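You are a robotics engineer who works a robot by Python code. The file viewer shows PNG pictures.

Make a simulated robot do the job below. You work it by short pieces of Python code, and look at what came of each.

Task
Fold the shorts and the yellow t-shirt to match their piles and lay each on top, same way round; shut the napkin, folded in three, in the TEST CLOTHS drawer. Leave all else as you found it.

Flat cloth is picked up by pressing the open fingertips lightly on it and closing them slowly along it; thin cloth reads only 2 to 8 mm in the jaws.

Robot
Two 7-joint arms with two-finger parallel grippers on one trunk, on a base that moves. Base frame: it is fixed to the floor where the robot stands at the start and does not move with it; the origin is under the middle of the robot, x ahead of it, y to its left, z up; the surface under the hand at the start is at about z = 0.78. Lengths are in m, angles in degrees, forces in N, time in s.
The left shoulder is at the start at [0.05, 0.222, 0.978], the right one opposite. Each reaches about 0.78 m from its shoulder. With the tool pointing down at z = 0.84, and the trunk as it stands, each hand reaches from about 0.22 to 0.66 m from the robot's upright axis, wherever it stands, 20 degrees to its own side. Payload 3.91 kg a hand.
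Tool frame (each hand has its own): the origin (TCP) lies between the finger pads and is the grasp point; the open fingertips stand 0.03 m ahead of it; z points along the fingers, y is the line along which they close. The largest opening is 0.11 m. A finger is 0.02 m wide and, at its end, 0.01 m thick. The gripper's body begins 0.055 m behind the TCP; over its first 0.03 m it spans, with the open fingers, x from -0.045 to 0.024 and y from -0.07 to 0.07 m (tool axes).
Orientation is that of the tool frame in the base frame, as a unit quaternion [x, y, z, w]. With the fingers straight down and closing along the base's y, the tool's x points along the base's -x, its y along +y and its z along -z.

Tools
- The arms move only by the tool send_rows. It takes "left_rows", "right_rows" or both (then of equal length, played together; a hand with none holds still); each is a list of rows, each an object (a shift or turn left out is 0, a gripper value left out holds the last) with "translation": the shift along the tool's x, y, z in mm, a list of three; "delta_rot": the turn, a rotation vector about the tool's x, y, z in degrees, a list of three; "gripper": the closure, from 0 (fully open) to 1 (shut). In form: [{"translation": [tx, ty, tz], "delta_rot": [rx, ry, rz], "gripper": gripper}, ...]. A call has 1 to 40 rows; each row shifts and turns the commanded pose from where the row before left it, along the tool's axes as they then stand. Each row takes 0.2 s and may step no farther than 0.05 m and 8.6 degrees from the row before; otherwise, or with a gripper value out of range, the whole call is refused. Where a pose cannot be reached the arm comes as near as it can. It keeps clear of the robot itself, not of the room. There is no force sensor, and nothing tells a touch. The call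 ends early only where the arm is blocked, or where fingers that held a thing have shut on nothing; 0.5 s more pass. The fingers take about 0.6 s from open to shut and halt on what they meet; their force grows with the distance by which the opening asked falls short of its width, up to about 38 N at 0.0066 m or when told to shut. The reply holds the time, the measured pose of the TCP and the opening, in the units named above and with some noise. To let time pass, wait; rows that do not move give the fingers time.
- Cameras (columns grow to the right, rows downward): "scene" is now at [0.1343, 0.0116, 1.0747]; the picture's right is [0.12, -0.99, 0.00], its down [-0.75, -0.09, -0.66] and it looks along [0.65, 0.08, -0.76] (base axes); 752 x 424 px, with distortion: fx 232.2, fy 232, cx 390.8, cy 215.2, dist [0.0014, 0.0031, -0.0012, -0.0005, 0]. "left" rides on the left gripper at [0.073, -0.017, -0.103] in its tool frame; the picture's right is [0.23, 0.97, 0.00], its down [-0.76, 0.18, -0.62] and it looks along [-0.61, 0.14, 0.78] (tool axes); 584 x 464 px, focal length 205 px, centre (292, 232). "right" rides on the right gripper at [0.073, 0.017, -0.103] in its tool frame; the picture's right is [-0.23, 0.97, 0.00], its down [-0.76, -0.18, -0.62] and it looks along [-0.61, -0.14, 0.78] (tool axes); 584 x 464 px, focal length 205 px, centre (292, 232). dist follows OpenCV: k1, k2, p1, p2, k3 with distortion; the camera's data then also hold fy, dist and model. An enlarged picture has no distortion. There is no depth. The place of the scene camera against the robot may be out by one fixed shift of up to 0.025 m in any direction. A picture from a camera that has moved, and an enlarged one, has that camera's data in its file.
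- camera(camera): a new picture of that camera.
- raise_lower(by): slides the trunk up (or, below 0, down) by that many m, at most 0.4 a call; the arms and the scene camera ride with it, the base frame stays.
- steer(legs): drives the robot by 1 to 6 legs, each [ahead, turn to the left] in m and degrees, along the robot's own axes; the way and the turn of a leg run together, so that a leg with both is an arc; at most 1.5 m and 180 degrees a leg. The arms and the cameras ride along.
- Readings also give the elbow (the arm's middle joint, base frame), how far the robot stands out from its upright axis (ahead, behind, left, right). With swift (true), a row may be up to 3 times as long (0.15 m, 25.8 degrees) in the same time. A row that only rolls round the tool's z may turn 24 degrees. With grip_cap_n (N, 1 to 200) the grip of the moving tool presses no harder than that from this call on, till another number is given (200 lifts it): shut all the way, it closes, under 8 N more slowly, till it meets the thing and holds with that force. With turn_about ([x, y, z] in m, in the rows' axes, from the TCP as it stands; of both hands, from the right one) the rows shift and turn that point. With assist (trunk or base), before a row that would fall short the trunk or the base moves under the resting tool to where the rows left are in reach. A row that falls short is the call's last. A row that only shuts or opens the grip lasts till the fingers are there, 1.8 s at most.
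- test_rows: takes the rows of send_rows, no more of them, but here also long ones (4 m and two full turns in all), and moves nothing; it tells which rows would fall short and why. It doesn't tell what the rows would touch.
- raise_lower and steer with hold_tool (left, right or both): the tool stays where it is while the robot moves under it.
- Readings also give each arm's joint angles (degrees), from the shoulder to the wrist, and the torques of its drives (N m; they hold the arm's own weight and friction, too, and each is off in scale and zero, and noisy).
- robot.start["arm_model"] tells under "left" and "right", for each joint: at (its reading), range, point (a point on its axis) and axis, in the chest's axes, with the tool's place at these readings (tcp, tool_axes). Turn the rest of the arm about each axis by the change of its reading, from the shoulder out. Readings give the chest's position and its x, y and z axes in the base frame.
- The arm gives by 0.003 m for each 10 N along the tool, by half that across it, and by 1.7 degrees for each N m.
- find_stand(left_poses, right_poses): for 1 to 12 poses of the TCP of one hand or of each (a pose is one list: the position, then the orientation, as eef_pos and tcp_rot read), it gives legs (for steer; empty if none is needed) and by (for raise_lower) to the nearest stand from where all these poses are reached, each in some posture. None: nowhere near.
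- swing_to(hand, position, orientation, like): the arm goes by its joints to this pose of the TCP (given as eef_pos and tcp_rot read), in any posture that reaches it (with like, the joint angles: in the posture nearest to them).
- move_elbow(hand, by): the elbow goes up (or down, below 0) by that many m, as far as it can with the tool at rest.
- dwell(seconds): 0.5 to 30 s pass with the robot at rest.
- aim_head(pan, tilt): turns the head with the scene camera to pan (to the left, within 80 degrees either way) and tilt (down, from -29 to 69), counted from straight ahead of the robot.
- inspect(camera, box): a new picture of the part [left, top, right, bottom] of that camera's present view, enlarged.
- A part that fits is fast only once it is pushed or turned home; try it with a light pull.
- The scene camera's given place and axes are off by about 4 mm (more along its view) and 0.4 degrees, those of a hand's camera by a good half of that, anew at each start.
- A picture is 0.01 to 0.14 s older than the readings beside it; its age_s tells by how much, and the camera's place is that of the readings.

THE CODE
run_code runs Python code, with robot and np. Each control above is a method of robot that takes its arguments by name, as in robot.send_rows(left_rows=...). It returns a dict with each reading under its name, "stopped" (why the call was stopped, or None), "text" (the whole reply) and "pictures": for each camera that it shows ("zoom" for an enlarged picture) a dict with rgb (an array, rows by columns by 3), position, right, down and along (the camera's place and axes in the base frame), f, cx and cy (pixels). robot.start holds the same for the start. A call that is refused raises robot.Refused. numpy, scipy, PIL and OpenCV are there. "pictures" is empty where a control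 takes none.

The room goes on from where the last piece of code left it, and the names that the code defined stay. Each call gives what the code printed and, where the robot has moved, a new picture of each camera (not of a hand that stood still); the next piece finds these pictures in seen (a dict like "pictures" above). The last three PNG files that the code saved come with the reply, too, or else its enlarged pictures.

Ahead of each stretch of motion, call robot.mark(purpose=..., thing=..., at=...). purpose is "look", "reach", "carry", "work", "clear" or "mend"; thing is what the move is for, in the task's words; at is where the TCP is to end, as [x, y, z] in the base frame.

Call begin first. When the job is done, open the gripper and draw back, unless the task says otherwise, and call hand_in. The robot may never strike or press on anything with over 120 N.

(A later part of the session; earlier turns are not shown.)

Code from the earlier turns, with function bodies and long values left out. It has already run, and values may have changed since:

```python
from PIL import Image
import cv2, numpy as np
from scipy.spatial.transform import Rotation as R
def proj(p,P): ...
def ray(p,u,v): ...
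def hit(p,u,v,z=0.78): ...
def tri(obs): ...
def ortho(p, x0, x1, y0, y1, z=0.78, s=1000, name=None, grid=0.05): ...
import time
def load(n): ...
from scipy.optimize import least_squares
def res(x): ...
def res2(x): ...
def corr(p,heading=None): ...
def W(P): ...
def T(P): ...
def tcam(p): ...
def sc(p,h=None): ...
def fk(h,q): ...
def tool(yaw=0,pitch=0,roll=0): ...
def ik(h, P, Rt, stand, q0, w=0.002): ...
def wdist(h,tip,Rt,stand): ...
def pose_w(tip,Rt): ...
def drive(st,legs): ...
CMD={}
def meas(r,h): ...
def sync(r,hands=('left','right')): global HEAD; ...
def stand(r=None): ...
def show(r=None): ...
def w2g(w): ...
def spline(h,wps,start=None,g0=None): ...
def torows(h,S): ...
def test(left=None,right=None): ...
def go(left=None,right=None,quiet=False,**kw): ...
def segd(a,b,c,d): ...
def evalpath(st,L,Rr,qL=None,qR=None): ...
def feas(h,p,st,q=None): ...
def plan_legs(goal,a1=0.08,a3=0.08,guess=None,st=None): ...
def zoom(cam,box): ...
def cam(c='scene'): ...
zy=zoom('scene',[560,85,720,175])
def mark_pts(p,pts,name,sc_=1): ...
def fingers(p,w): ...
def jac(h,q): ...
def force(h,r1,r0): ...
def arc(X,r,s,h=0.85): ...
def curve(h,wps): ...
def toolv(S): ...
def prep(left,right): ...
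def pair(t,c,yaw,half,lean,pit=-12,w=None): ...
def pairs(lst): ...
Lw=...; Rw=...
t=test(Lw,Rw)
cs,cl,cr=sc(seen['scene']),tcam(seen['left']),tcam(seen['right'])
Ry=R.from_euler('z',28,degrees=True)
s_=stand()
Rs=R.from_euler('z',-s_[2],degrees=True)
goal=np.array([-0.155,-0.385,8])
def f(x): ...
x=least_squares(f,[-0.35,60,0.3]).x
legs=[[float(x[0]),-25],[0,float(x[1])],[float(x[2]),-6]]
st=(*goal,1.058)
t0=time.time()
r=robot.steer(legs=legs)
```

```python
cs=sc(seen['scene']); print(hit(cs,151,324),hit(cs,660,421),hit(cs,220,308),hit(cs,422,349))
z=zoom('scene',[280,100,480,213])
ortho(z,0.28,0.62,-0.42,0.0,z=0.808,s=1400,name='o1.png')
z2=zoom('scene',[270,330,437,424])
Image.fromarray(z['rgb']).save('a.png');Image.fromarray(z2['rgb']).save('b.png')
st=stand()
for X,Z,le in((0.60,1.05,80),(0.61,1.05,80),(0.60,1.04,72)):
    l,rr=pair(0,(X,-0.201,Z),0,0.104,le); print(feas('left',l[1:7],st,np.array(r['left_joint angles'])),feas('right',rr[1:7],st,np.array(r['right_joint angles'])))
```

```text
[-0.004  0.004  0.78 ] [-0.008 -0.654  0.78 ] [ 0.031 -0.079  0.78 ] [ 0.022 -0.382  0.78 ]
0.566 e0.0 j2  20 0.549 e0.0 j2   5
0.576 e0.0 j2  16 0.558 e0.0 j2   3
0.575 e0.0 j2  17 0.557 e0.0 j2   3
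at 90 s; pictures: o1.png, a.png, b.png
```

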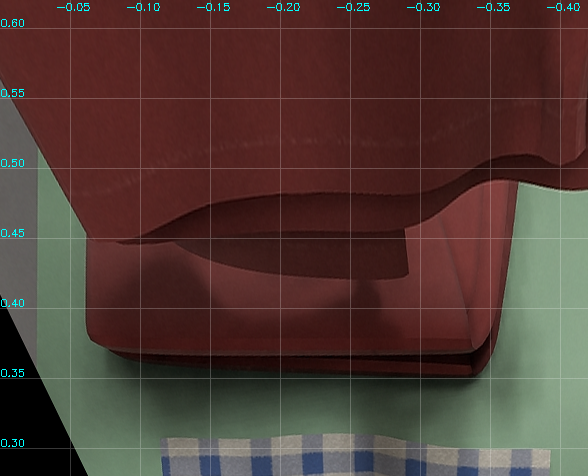

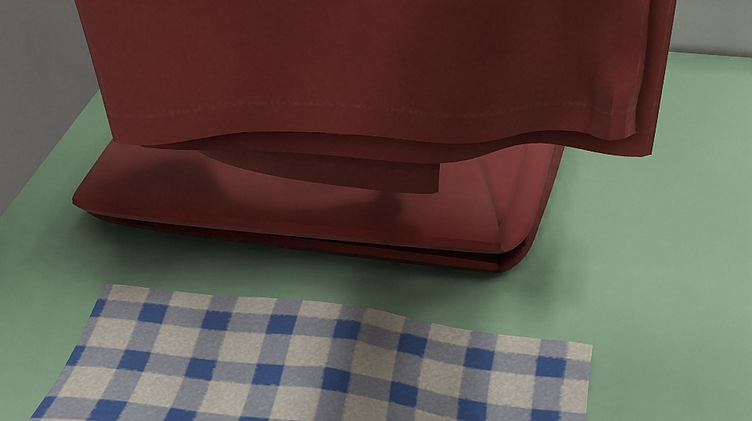

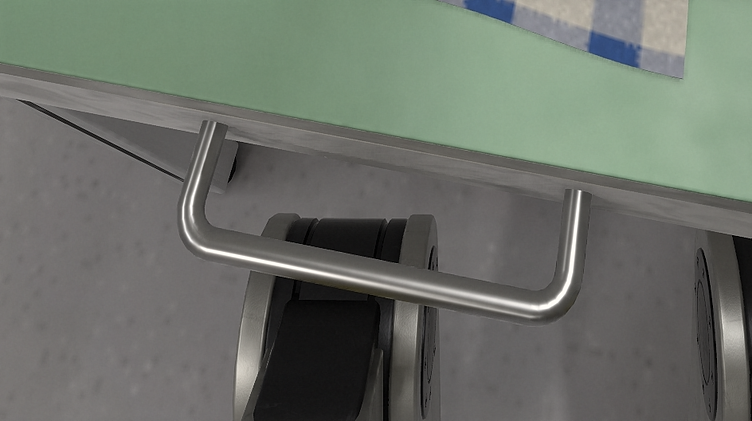

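```python
Lw,Rw=pairs([(2.0,(0.605,-0.2,1.065),0,0.104,80)])
t=test(Lw,Rw)
if 'every row' in t['text']:
    r=go(Lw,Rw)
    z=zoom('scene',[270,20,500,180])
```

```text
left 10 max step mm 32.3 deg 3.3
right 10 max step mm 30.7 deg 3.3
every row is in reach
t 95.2 stopped None stand [-0.183 -0.389  8.65   1.06 ]
  left [0.6053, -0.0956, 1.065, 90.1416, -11.9151, -79.7913] w 0.0065 elbow [ 0.106 -0.04   1.072] q [91.7, 18.6, -80.6, 33.5, -77.7, 17.8, -107.8] tau [18.25, 0.23, 4.37, 0.77, 0.16, -1.27, 0.08]
  right [0.6047, -0.3033, 1.0655, -90.264, -12.3764, 79.9899] w 0.0065 elbow [ 0.194 -0.559  1.081] q [93.9, 4.7, -87.9, 46.3, -158.1, 40.5, -16.7] tau [18.92, 0.88, 4.3, 0.4, -0.77, -0.23, 0.03]
at 95 s; pictures: scene, right, left, 115_zoom.png
```

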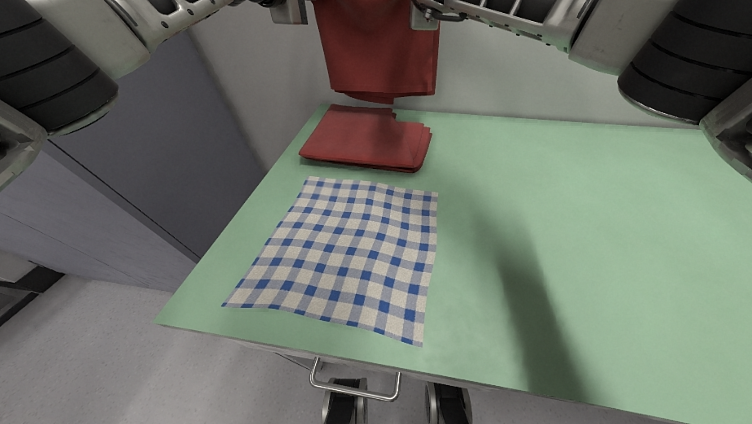

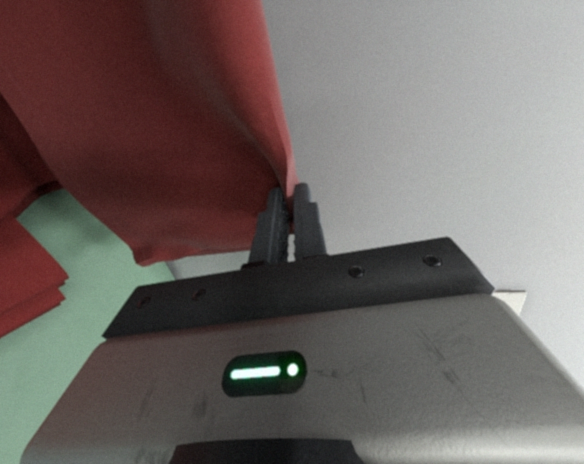

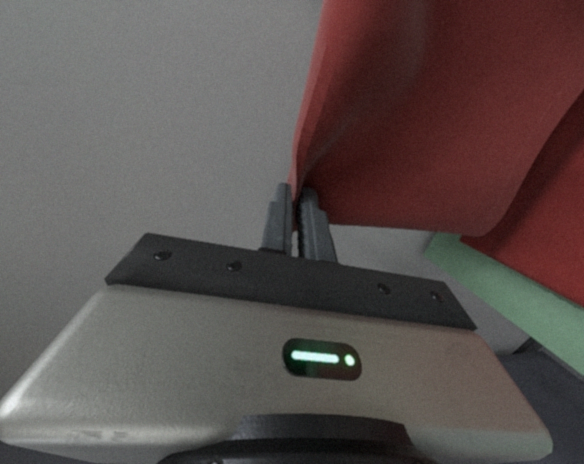

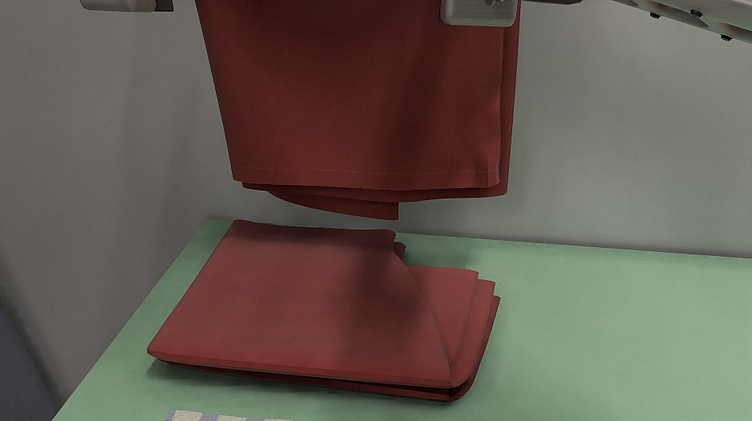

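```python
cs,cl,cr=sc(seen['scene']),tcam(seen['left']),tcam(seen['right'])
print('table',hit(cs,156,322),hit(cs,660,414),hit(cs,221,305))
print('hem left',tri([(z,233,180),(cl,492,230)]))
print('hem right',tri([(z,506,194),(cr,137,265)]))
print('waist right',tri([(z,398,219),(cr,64,186)]))
print('waist left',tri([(z,270,194),(cl,461,240)]))
print('pile hem right',tri([(z,478,272),(cr,67,277)]))
print('pile',[hit(z,u,v,0.808) for u,v in((235,220),(393,230),(147,350),(450,384))])
```

```text
table [-0.    0.    0.78] [-0.001 -0.659  0.78 ] [ 0.036 -0.077  0.78 ]
hem left (array([ 0.584, -0.096,  0.878]), [array([ 5.1, -0.8]), array([-0.8,  5.7])])
hem right (array([ 0.612, -0.361,  0.866]), [array([-6.4,  3.1]), array([5.4, 3.4])])
waist right (array([ 0.611, -0.256,  0.837]), [array([-0.1,  0. ]), array([0.2, 0.1])])
waist left (array([ 0.63 , -0.09 ,  0.844]), [array([-18.5,   0. ]), array([  5.5, -16.6])])
pile hem right (array([ 0.581, -0.346,  0.8  ]), [array([-1.5,  0.5]), array([1.5, 0.8])])
pile [array([ 0.643, -0.059,  0.808]), array([ 0.646, -0.246,  0.808]), array([ 0.384, -0.061,  0.808]), array([ 0.377, -0.336,  0.808])]
at 95 s; pictures: none, as the robot has not moved
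```

```python
y=-0.197
Lw,Rw=pairs([(0.4,(0.602,y,1.037),0,0.104,80),(0.8,(0.578,y,1.003),0,0.104,79),(1.5,(0.503,y,0.933),0,0.104,72),(2.2,(0.435,y,0.866),0,0.104,62),(2.9,(0.398,y,0.829),0,0.104,56)])
t=test(Lw,Rw)
if 'every row' in t['text']:
    r=go(Lw,Rw)
    z=zoom('scene',[270,70,470,183])
```

```text
left 15 max step mm 29.2 deg 3.0
right 15 max step mm 29.2 deg 3.0
every row is in reach
t 102.0 stopped None stand [-0.183 -0.389  8.65   1.058]
  left [0.3977, -0.0921, 0.8301, 89.8408, -11.8368, -56.2443] w 0.0065 elbow [-0.027  0.097  0.994] q [69.2, 54.8, -82.6, 97.4, -136.6, 31.0, -41.5] tau [11.16, 2.2, 6.58, 1.02, -0.18, -0.46, 0.06]
  right [0.3974, -0.3003, 0.8304, -90.4982, -12.3807, 56.3868] w 0.0062 elbow [ 0.195 -0.623  1.028] q [84.9, 17.0, -104.5, 96.1, -157.0, 69.4, 13.4] tau [13.13, -0.17, 5.26, 0.46, -0.39, 0.2, 0.0]
at 102 s; pictures: scene, right, left, 119_zoom.png
```

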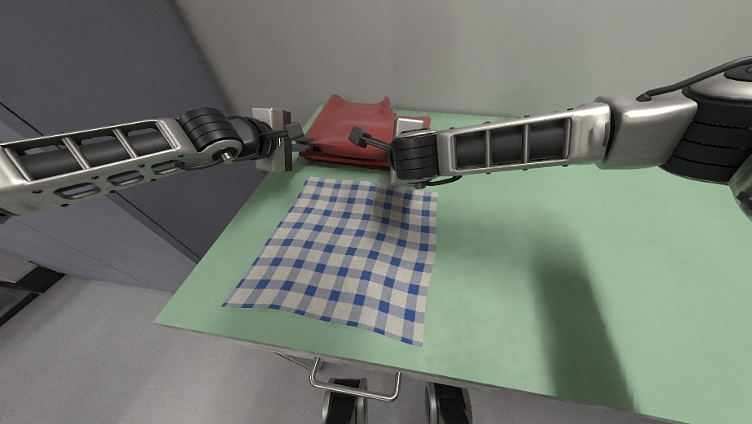

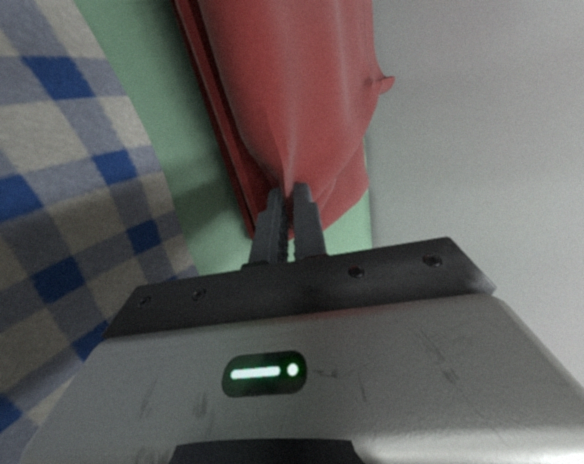

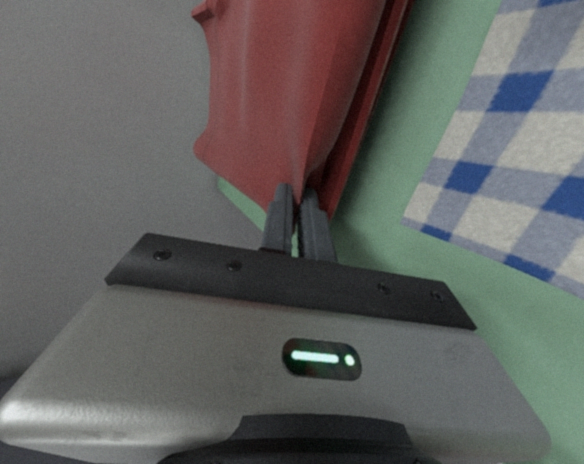

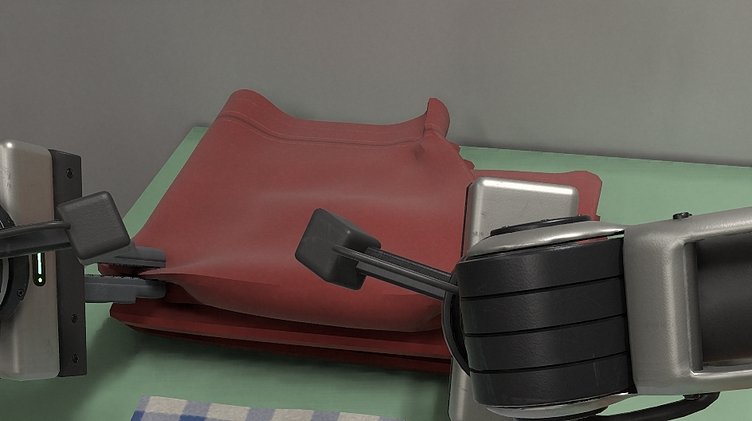

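```python
robot.mark(purpose='clear',thing='shorts',at=W([0.22,-0.07,0.94]).tolist())
Lw,Rw=pairs([(0.6,(0.394,y,0.836),0,0.104,56,-12,0.028),(1.5,(0.335,y,0.84),0,0.104,54,-12,0.034)])
Lw+=[(3.0,0.24,-0.06,0.92,45,0,-10,0.06)]
Rw+=[(3.0,0.24,-0.48,0.92,-45,0,10,0.06)]
t=test(Lw,Rw)
if 'every row' in t['text']:
    r=go(Lw,Rw)
    z=zoom('scene',[280,80,460,182])
```

```text
left 17 max step mm 17.4 deg 7.6
right 17 max step mm 29.1 deg 7.6
every row is in reach
t 106.6 stopped None stand [-0.183 -0.389  8.65   1.059]
  left [0.2399, -0.0593, 0.9202, 45.2454, -0.0384, -9.8561] w 0.0598 elbow [-0.033  0.107  1.08 ] q [96.2, 58.3, -83.4, 99.7, -82.7, 91.4, -101.0] tau [11.15, -0.72, 6.45, -0.45, 0.14, -0.17, 0.09]
  right [0.2399, -0.4788, 0.919, -44.8006, -0.1746, 10.1938] w 0.0611 elbow [ 0.128 -0.782  1.115] q [106.1, 50.1, -93.2, 118.1, -81.7, 84.5, -58.5] tau [10.96, -1.18, 5.52, -1.22, -0.14, -0.23, 0.08]
at 107 s; pictures: scene, right, left, 123_zoom.png
```

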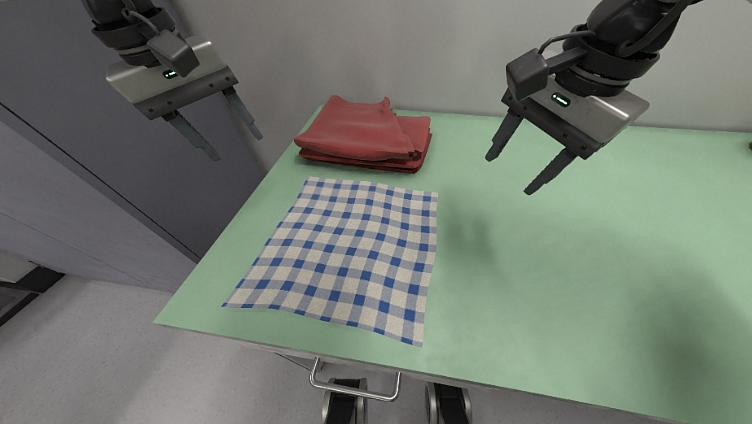

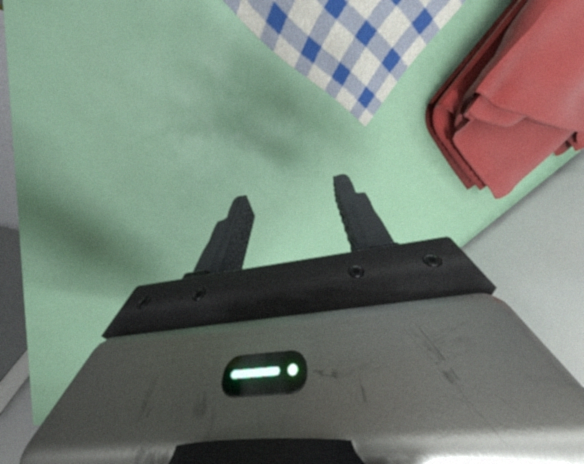

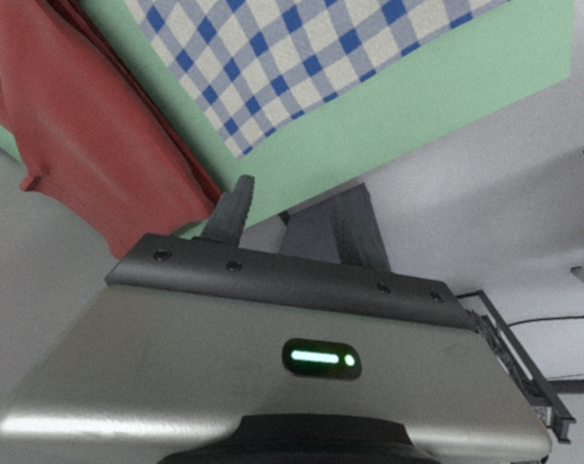

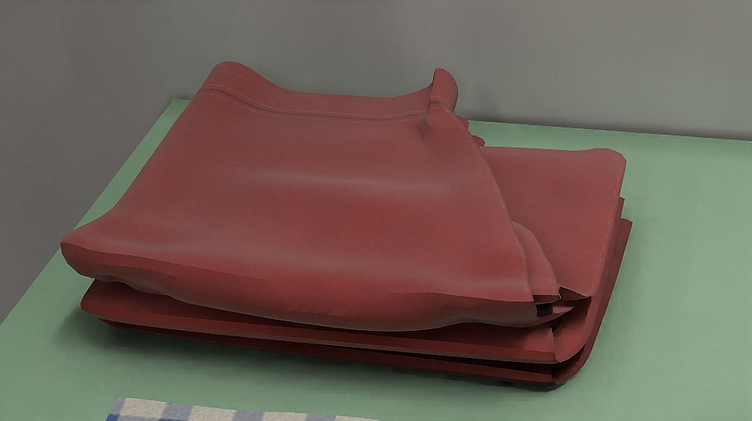

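```python
zr=zoom('right',[400,0,584,200])
cr=tcam(seen['right']); cl=tcam(seen['left'])
print('near left',tri([(z,61,245),(cl,210,216)]))
print('waist tip right',tri([(z,440,69),(cl,22,190)]))
print('waist left',tri([(z,228,62),(cl,118,258)]))
print('hem right',tri([(z,625,158),(cr,499,198)]))
print('near right',tri([(z,533,299),(cr,473,98)]))
ortho(z,0.3,0.72,-0.42,0.0,z=0.83,s=1400,name='o1.png')
Image.fromarray(zr['rgb']).save('a.png')
```

```text
near left (array([ 0.387, -0.06 ,  0.842]), [array([-0.4,  0.6]), array([-0.3,  0.1])])
waist tip right (array([ 0.64 , -0.229,  0.84 ]), [array([-0.2,  1.4]), array([-0.7,  0.3])])
waist left (array([ 0.646, -0.071,  0.831]), [array([-0.4,  3.3]), array([-1.2,  0.7])])
hem right (array([ 0.56 , -0.363,  0.829]), [array([-0.5, -2.3]), array([-1.2, -0.3])])
near right (array([ 0.384, -0.322,  0.836]), [array([0.3, 0.8]), array([ 0.6, -0.1])])
at 107 s; pictures: o1.png, a.png
```

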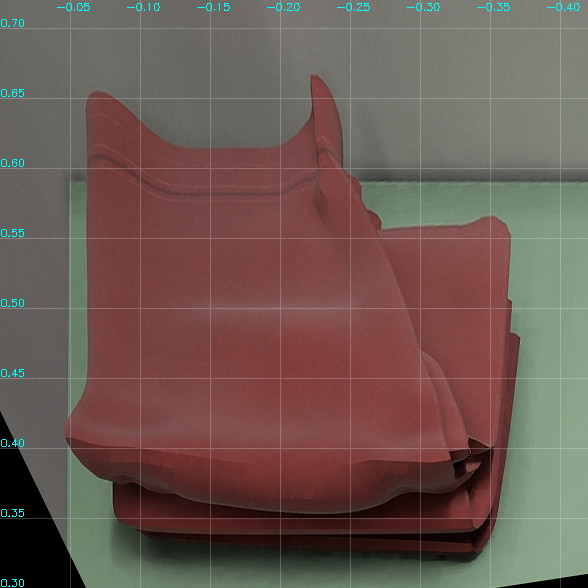

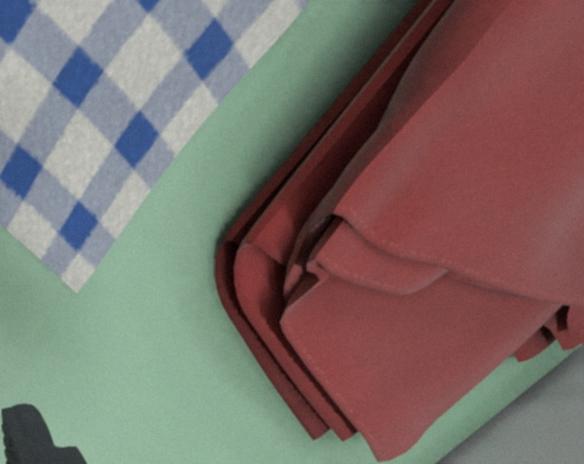

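```python
s_=stand(); goal=np.array([-0.2,-0.92,0])
def f(x): return (drive(s_[:3],[[-0.2,-35],[0.12,x[0]],[x[1],0],[0.12,x[2]]])-goal)*[1,1,.01]
x=least_squares(f,[-60,0.33,86]).x; legs=[[-0.2,-35],[0.12,float(x[0])],[float(x[1]),0],[0.12,float(x[2])]]; print(legs,[drive(s_[:3],legs[:i]) for i in(1,2,3,4)])
robot.mark(purpose='reach',thing='yellow t-shirt',at=W([0.2,-1.1,1.1]).tolist())
r=robot.raise_lower(by=0.17); sync(r)
r=robot.steer(legs=legs); sync(r); show(r)
```

```text
[[-0.2, -35], [0.12, -58.92439293261572], [0.39379565097733993, 0], [0.12, 85.27439293261574]] [array([ -0.377,  -0.359, -26.35 ]), array([ -0.313,  -0.454, -85.274]), array([ -0.28 ,  -0.846, -85.274]), array([-0.2 , -0.92,  0.  ])]
t 119.7 stopped None stand [-0.204 -0.923 -0.65   1.228]
  left [0.2689, -0.669, 1.0905, 35.9137, -0.1094, -9.8731] w 0.0598 elbow [ 0.026 -0.46   1.251] q [96.6, 58.2, -84.0, 99.5, -82.5, 91.2, -101.1] tau [11.24, -1.49, 6.23, -0.56, 0.08, -0.13, 0.07]
  right [0.2002, -1.0838, 1.0892, -54.1443, -0.2353, 10.1225] w 0.0611 elbow [ 0.039 -1.363  1.287] q [106.8, 50.2, -94.0, 118.0, -81.3, 84.1, -58.6] tau [11.02, -0.93, 5.75, -0.94, -0.09, -0.22, -0.03]
at 120 s; pictures: scene, right, left
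```

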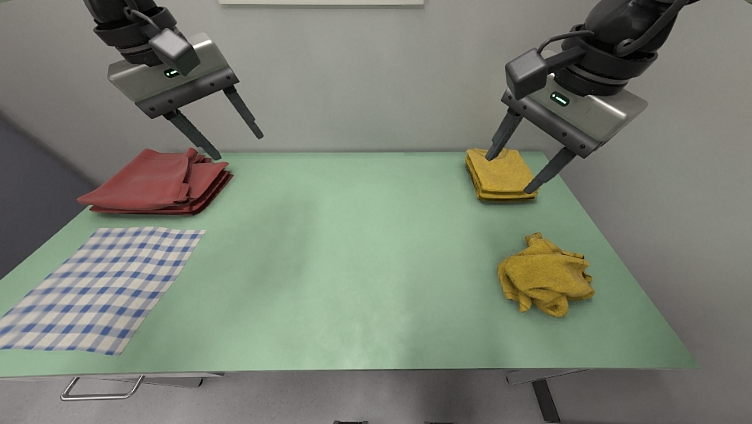

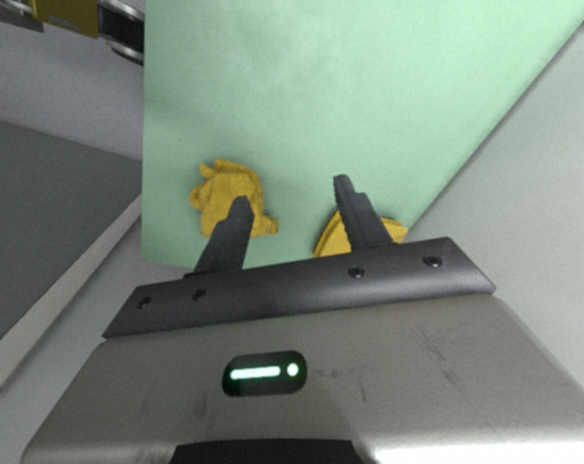

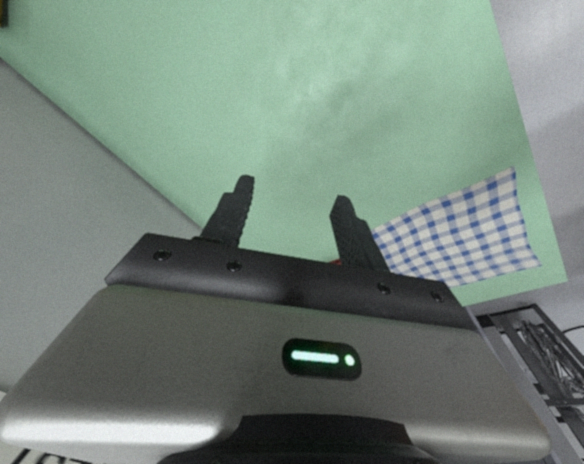

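```python
SD=dict(seen); cs=sc(seen['scene']); print(hit(cs,698,368),hit(cs,541,152),hit(cs,120,355))
zh=zoom('scene',[470,225,630,325]); zp=zoom('scene',[440,138,565,208]); zr=zoom('right',[180,150,290,245])
```

```text
[-0.004 -1.489  0.78 ] [ 0.689 -1.493  0.78 ] [ 0.03  -0.382  0.78 ]
at 120 s; pictures: 129_zoom.png, 130_zoom.png, 131_zoom.png
```

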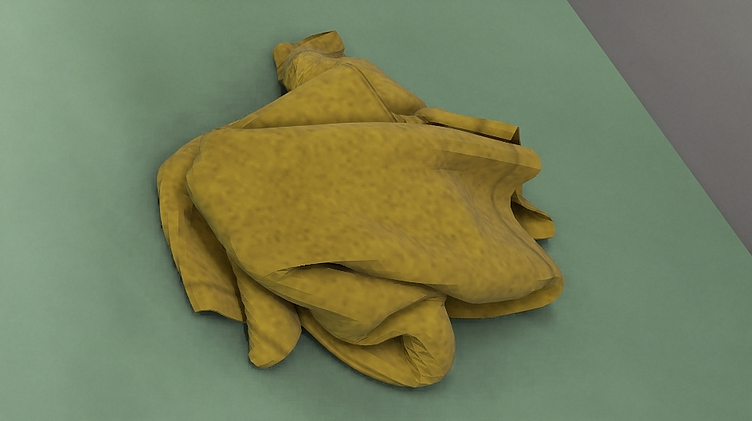

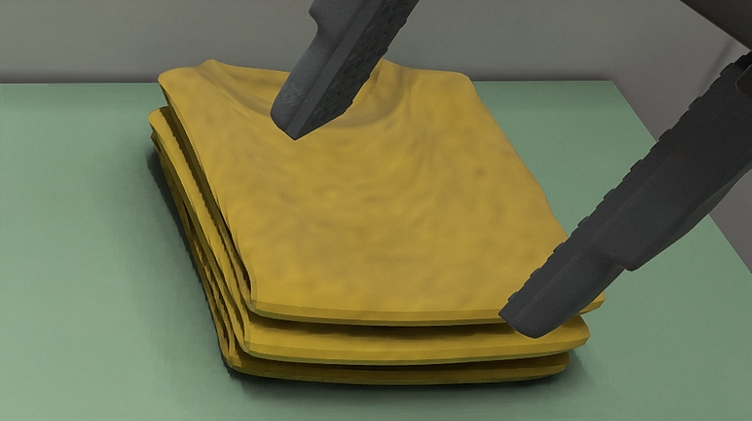

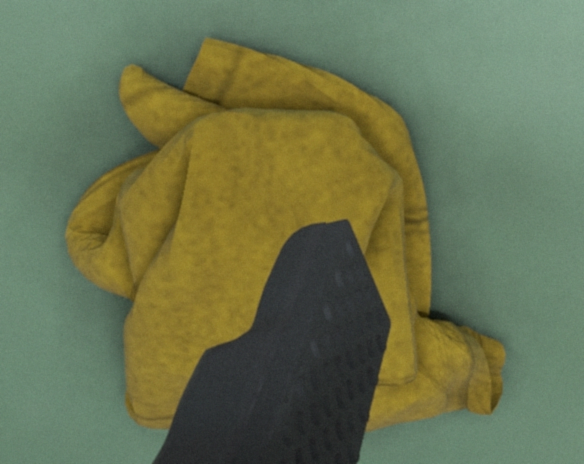

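```python
def enh(p,name,box=None,k=2):
    im=p['rgb'].astype(np.float32)
    if box: im=im[box[1]:box[3],box[0]:box[2]]
    im=cv2.resize(im,None,fx=k,fy=k,interpolation=cv2.INTER_CUBIC)
    g=im[...,0]; bl=cv2.GaussianBlur(g,(0,0),18)
    im=im*np.clip(((g+8)/(bl+8))**1.2,0.3,2)[...,None]*1.25
    Image.fromarray(np.clip(im,0,255).astype(np.uint8)).save(name)
zh=zoom('scene',[485,228,610,298]); enh(zh,'a.png',(50,0,700,421))
zh2=zoom('scene',[485,255,610,325]); enh(zh2,'b.png',(50,0,700,421))
print('near left',tri([(zp,254,306),(zy,288,266)]))
print('near right',tri([(zp,604,298),(zy,643,260)]))
print('far left',tri([(zp,160,77),(zy,92,86)]))
print('far right',tri([(zp,468,76),(zy,383,87)]))
print('collar right',tri([(zp,384,60),(zy,285,79)]))
print('collar left',tri([(zp,211,60),(zy,126,80)]))
```

```text
code50:7: RuntimeWarning: invalid value encountered in power
  im=im*np.clip(((g+8)/(bl+8))**1.2,0.3,2)[...,None]*1.25
code50:8: RuntimeWarning: invalid value encountered in cast
  Image.fromarray(np.clip(im,0,255).astype(np.uint8)).save(name)
near left (array([ 0.436, -1.184,  0.831]), [array([-0.5, -1.4]), array([0.5, 1.4])])
near right (array([ 0.433, -1.353,  0.837]), [array([-0.1, -0.3]), array([0.2, 0.4])])
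far left (array([ 0.62 , -1.177,  0.837]), [array([-0.6, -1.5]), array([0.5, 1.5])])
far right (array([ 0.621, -1.355,  0.836]), [array([-0.6, -1.7]), array([0.6, 1.7])])
collar right (array([ 0.648, -1.318,  0.829]), [array([-0.6, -1.6]), array([0.5, 1.6])])
collar left (array([ 0.644, -1.214,  0.831]), [array([0.1, 0.1]), array([-0. , -0.1])])
at 120 s; pictures: a.png, b.png
```

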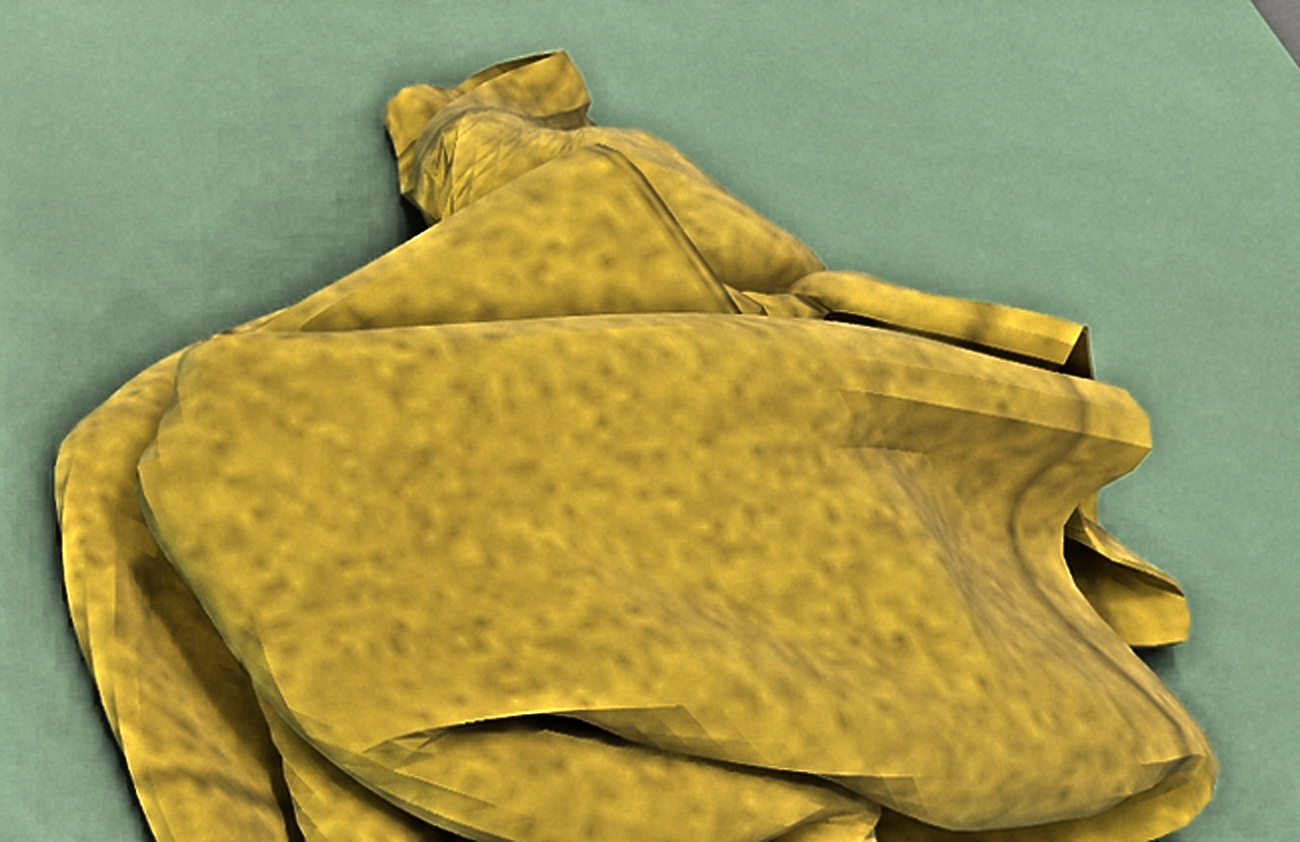

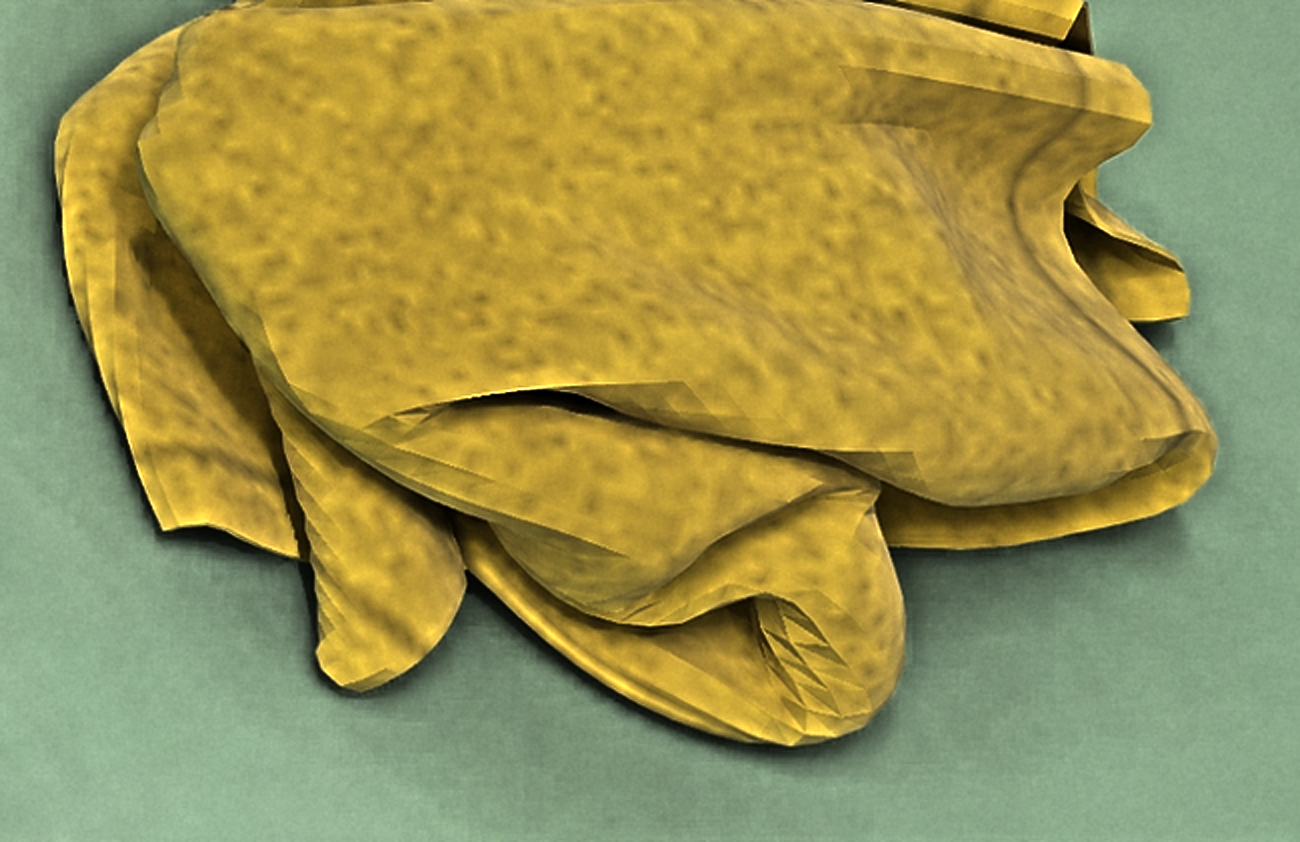

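```python
zh=zoom('scene',[470,225,630,325])
a=ortho(zh,0.05,0.36,-1.47,-1.13,z=0.79,s=2200,grid=0.05)
b=ortho(zr,0.05,0.36,-1.47,-1.13,z=0.79,s=2200,grid=0.05)
Image.fromarray(np.clip(np.hstack([a,b])*1.3,0,255).astype(np.uint8)).save('o1.png')
print(tri([(zh,195,311),(zr,205,40)]),tri([(zh,262,367),(zr,128,68)]),tri([(zh,338,32),(zr,488,413)]),tri([(zh,347,63),(zr,415,380)]))
```

```text
(array([ 0.128, -1.172,  0.783]), [array([-1.5, -0.4]), array([-1.1,  1.6])]) (array([ 0.1  , -1.197,  0.779]), [array([-6.1, -1.4]), array([-4. ,  5.5])]) (array([ 0.3  , -1.313,  0.797]), [array([-5.3, -0. ]), array([-2.9,  4.7])]) (array([ 0.246, -1.273,  0.843]), [array([-4.3, -0. ]), array([-2.3,  3.9])])
at 120 s; pictures: o1.png
```

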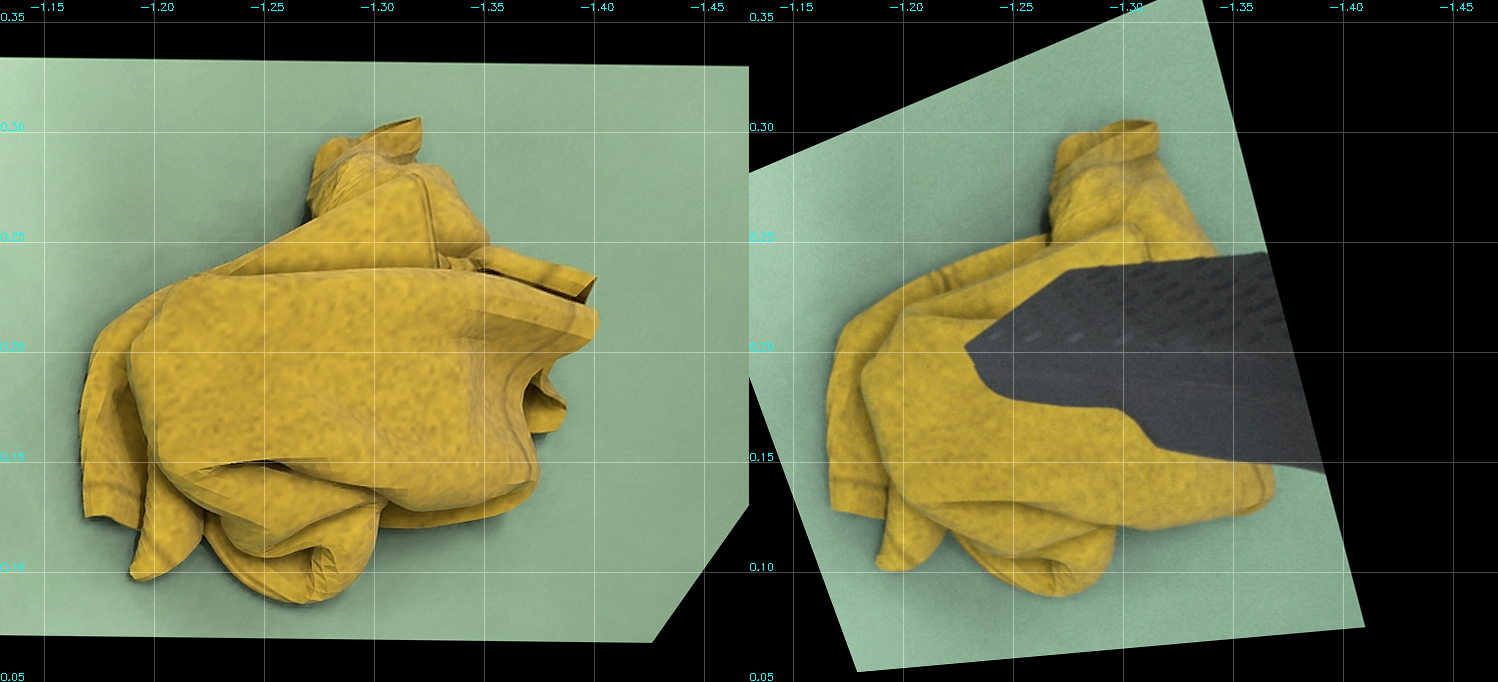

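```python
robot.mark(purpose='reach',thing='yellow t-shirt',at=W([0.235,-1.22,0.82]).tolist())
Rw=[(2.2,0.235,-1.235,0.915,-125,0,0,0.075)]
t=test(None,Rw)
if 'every row' in t['text']:
    r=go(None,Rw)
    zr=zoom('right',[170,50,430,257])
```

```text
right 12 max step mm 24.1 deg 7.4
every row is in reach
t 122.5 stopped None stand [-0.204 -0.922 -0.65   1.224]
  left [0.2689, -0.6686, 1.0904, 35.9137, -0.1094, -9.8731] w 0.0598 elbow [ 0.027 -0.461  1.248] q [97.1, 58.1, -83.7, 99.3, -82.1, 91.8, -101.1] tau [11.63, -1.55, 6.45, -0.53, 0.16, -0.18, 0.08]
  right [0.2345, -1.2354, 0.9146, -125.0041, 0.2135, 0.1417] w 0.0741 elbow [ 0.01  -1.394  1.22 ] q [90.9, 59.4, -108.1, 99.4, -92.6, 73.0, -15.6] tau [11.78, -0.99, 5.71, 0.11, 0.05, 0.06, 0.0]
at 122 s; pictures: scene, right, 137_zoom.png
```

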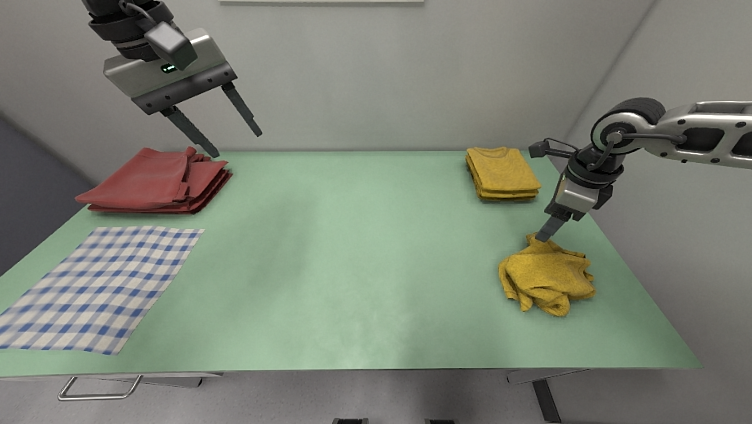

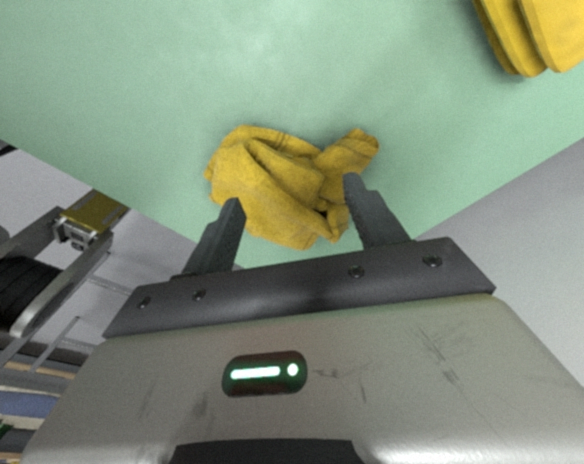

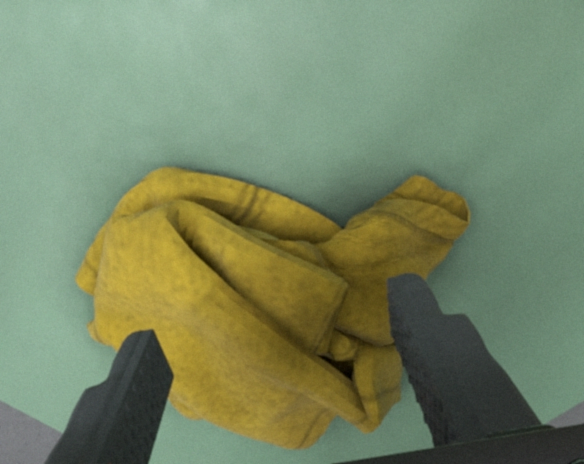

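```python
za=zoom('right',[215,105,315,185]); zb=zoom('right',[290,110,390,190]); zc=zoom('right',[265,170,365,255])
def enh(p,name=None,box=None,k=1.4):
    im=p['rgb'].astype(np.float32)
    if box: im=im[box[1]:box[3],box[0]:box[2]]
    im=np.clip(cv2.resize(im,None,fx=k,fy=k,interpolation=cv2.INTER_CUBIC),0,255)
    g=cv2.GaussianBlur(im[...,0],(0,0),1.2); bl=cv2.GaussianBlur(g,(0,0),18)
    im=im*np.clip(((g+8)/(bl+8))**1.3,0.3,2)[...,None]*1.3
    im=np.clip(im,0,255).astype(np.uint8)
    if name: Image.fromarray(im).save(name)
    return im
enh(za,'a.png');enh(zb,'b.png');enh(zc,'c.png');
```

```text
at 122 s; pictures: a.png, b.png, c.png
```

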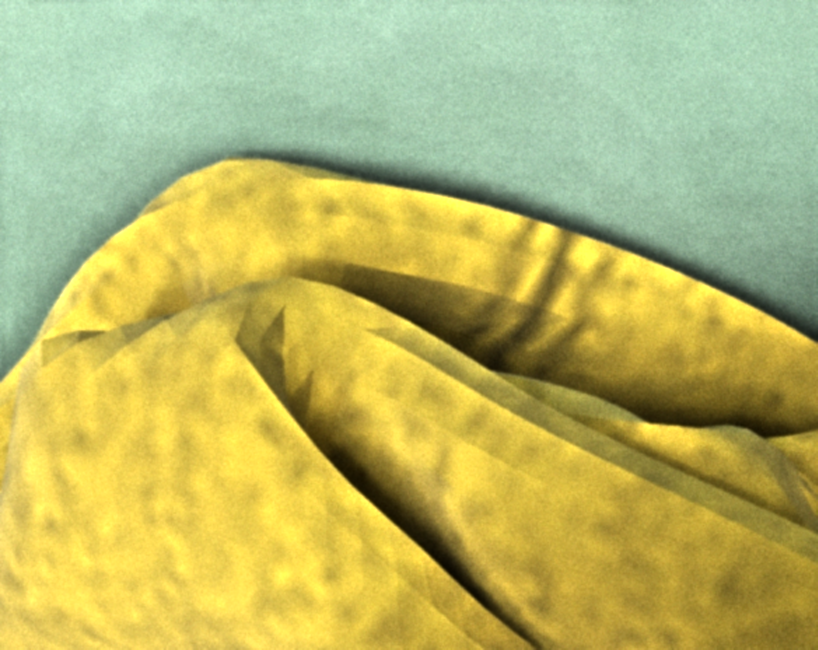

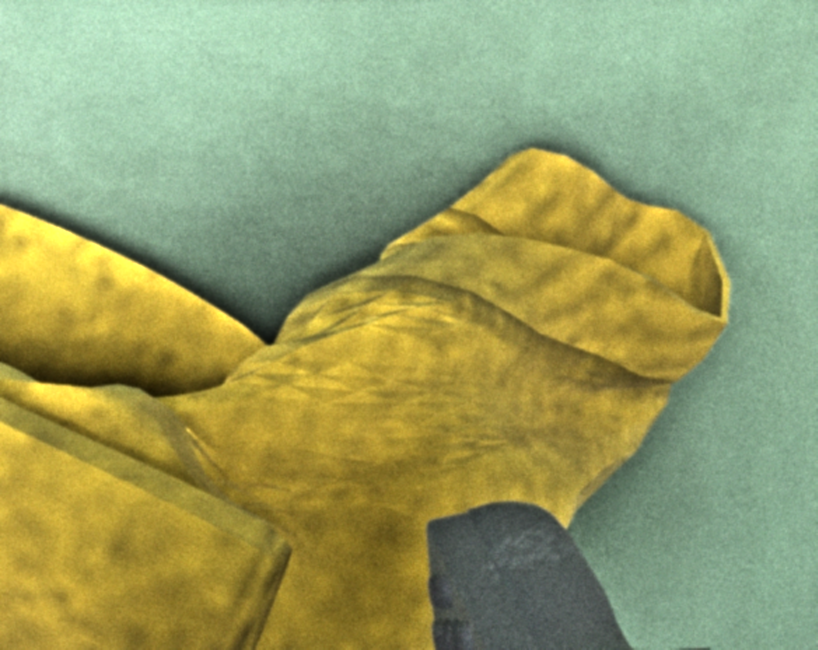

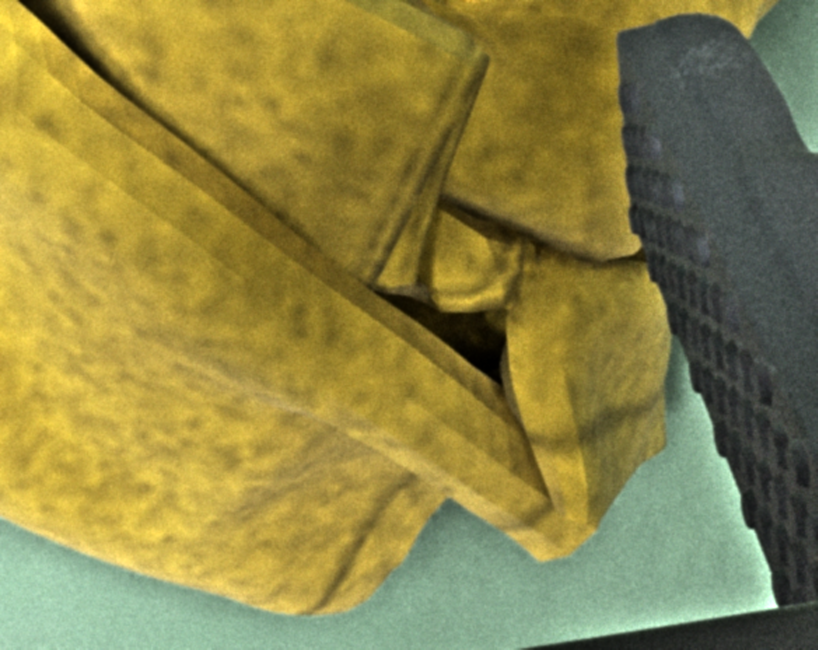

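```python
zs=zoom('scene',[500,222,625,292]); enh(zs,'a.png',k=1.6)
zd=zoom('right',[300,120,400,260]); enh(zd,'b.png',k=1.6)
print(zd['rgb'].shape,zs['rgb'].shape)
```

```text
(464, 584, 3) (421, 752, 3)
at 122 s; pictures: a.png, b.png
```

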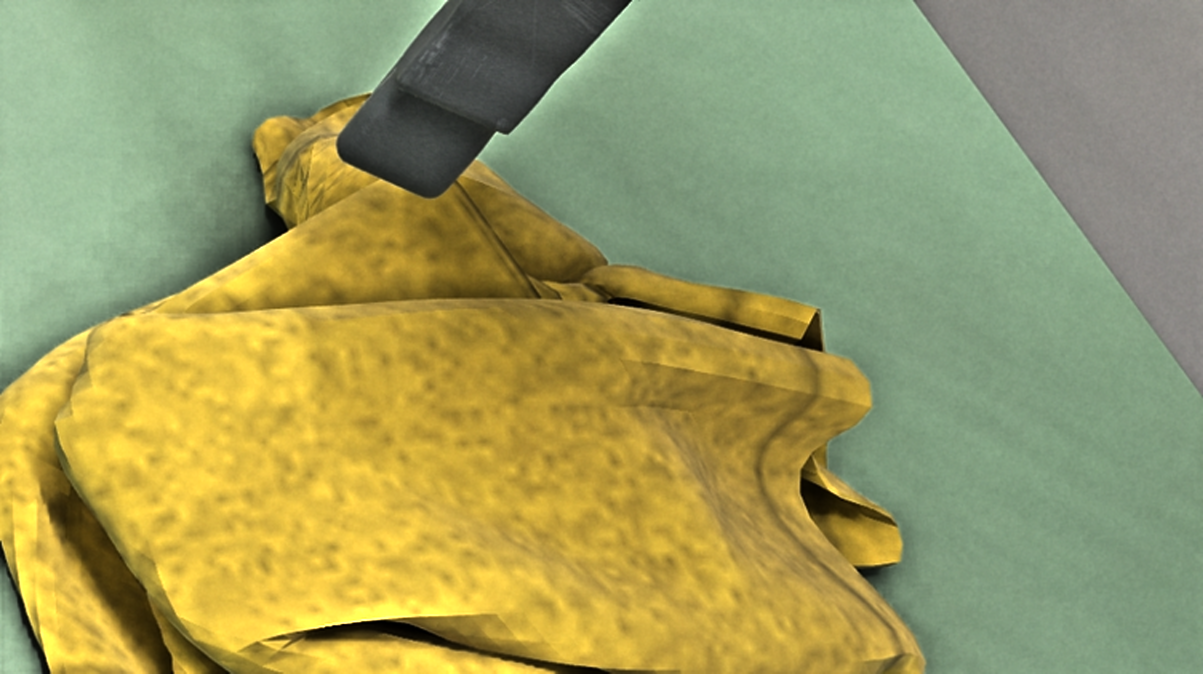

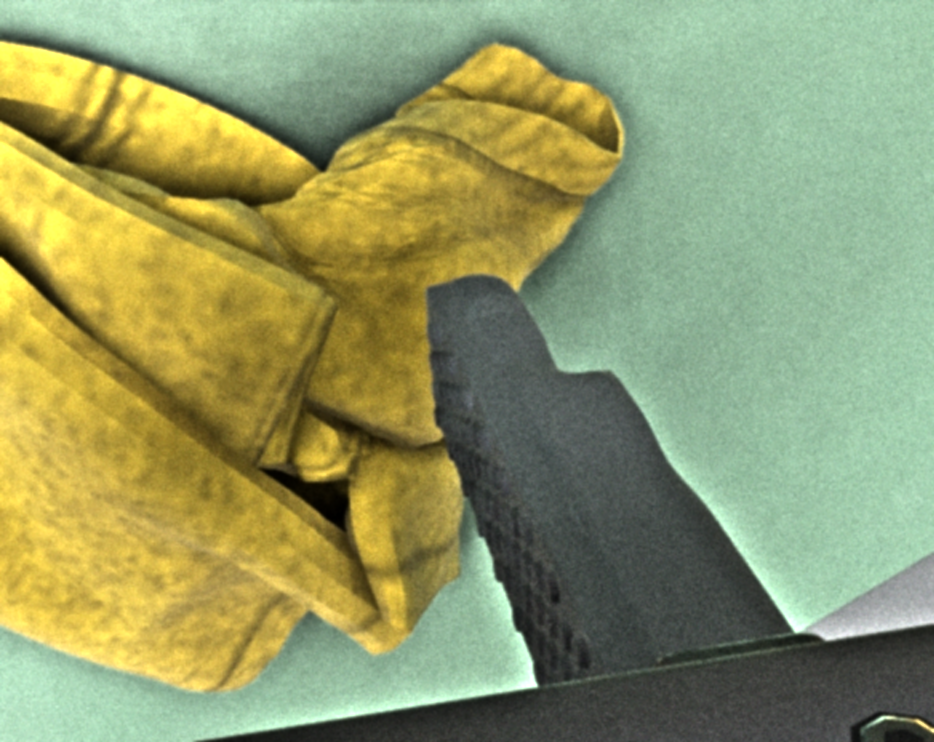

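```python
k=1.6
print('dip',tri([(zs,606/k,264/k),(zd,445/k,440/k)]))
print('hem piece end',tri([(zs,820/k,311/k),(zd,408/k,636/k)]))
print('tri tip',tri([(zh,347,63),(zd,335/k,298/k)]))
print('collar end',tri([(zh,337,31),(zd,623/k,150/k)]))
print('collar base',tri([(zh,345,54),(zd,590/k,195/k)]))
print('collar left',tri([(zh,277,45),(zd,495/k,45/k)]))
print('seam low',tri([(zs,540/k,295/k),(zd,262/k,465/k)]))
for u,v in((590,195),(560,245),(525,285),(445,440),(400,330),(310,400),(440,250)): print(u,v,hit(zd,u/k,v/k,0.785),hit(zd,u/k,v/k,0.80))
```

```text
dip (array([ 0.235, -1.331,  0.813]), [array([-2.2,  0.3]), array([0.7, 1.6])])
hem piece end (array([ 0.202, -1.347,  0.846]), [array([-0.8,  0.2]), array([0.2, 0.5])])
tri tip (array([ 0.247, -1.273,  0.842]), [array([-5.8, -0.3]), array([3. , 8.3])])
collar end (array([ 0.304, -1.316,  0.793]), [array([-5.3, -0.3]), array([2.1, 7.9])])
collar base (array([ 0.294, -1.324,  0.782]), [array([-3.2, -0.2]), array([1.4, 4.5])])
collar left (array([ 0.298, -1.278,  0.787]), [array([-4. , -0.8]), array([1.3, 7. ])])
seam low (array([ 0.21 , -1.288,  0.84 ]), [array([-0.7,  0.1]), array([0.2, 0.5])])
590 195 [ 0.294 -1.32   0.785] [ 0.294 -1.313  0.8  ]
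560 245 [ 0.282 -1.325  0.785] [ 0.283 -1.317  0.8  ]
525 285 [ 0.27  -1.327  0.785] [ 0.272 -1.319  0.8  ]
445 440 [ 0.228 -1.348  0.785] [ 0.232 -1.339  0.8  ]
400 330 [ 0.241 -1.313  0.785] [ 0.244 -1.306  0.8  ]
310 400 [ 0.212 -1.311  0.785] [ 0.216 -1.304  0.8  ]
440 250 [ 0.262 -1.304  0.785] [ 0.263 -1.297  0.8  ]
at 122 s; pictures: none, as the robot has not moved
```

```python
Rw=[(1.3,0.259,-1.322,0.835,-157,12,0,0.04),(2.2,0.254,-1.323,0.7845,-157,12,0,0.038)]
t=test(None,Rw)
if 'every row' in t['text']:
    r=go(None,Rw); print((meas(r,'right')-CMD['right'])[:3]*1000)
    zr=zoom('right',[200,100,400,259])
```

```text
right 11 max step mm 23.4 deg 7.2
every row is in reach
t 125.2 stopped None stand [-0.204 -0.922 -0.65   1.224]
  left [0.2685, -0.6683, 1.0905, 35.9173, -0.1497, -9.9801] w 0.0598 elbow [ 0.027 -0.461  1.248] q [97.1, 58.1, -83.8, 99.3, -82.2, 91.8, -101.1] tau [10.66, -1.09, 6.45, -0.52, 0.14, -0.16, 0.06]
  right [0.2548, -1.3229, 0.7889, -157.0818, 12.0243, -0.125] w 0.038 elbow [ 0.055 -1.346  1.155] q [73.7, 45.2, -109.0, 59.5, -86.2, 69.8, -8.2] tau [9.34, 0.89, 2.3, -0.44, -0.05, -0.27, 0.03]
[0.764 0.115 4.358]
at 125 s; pictures: scene, right, 146_zoom.png
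```

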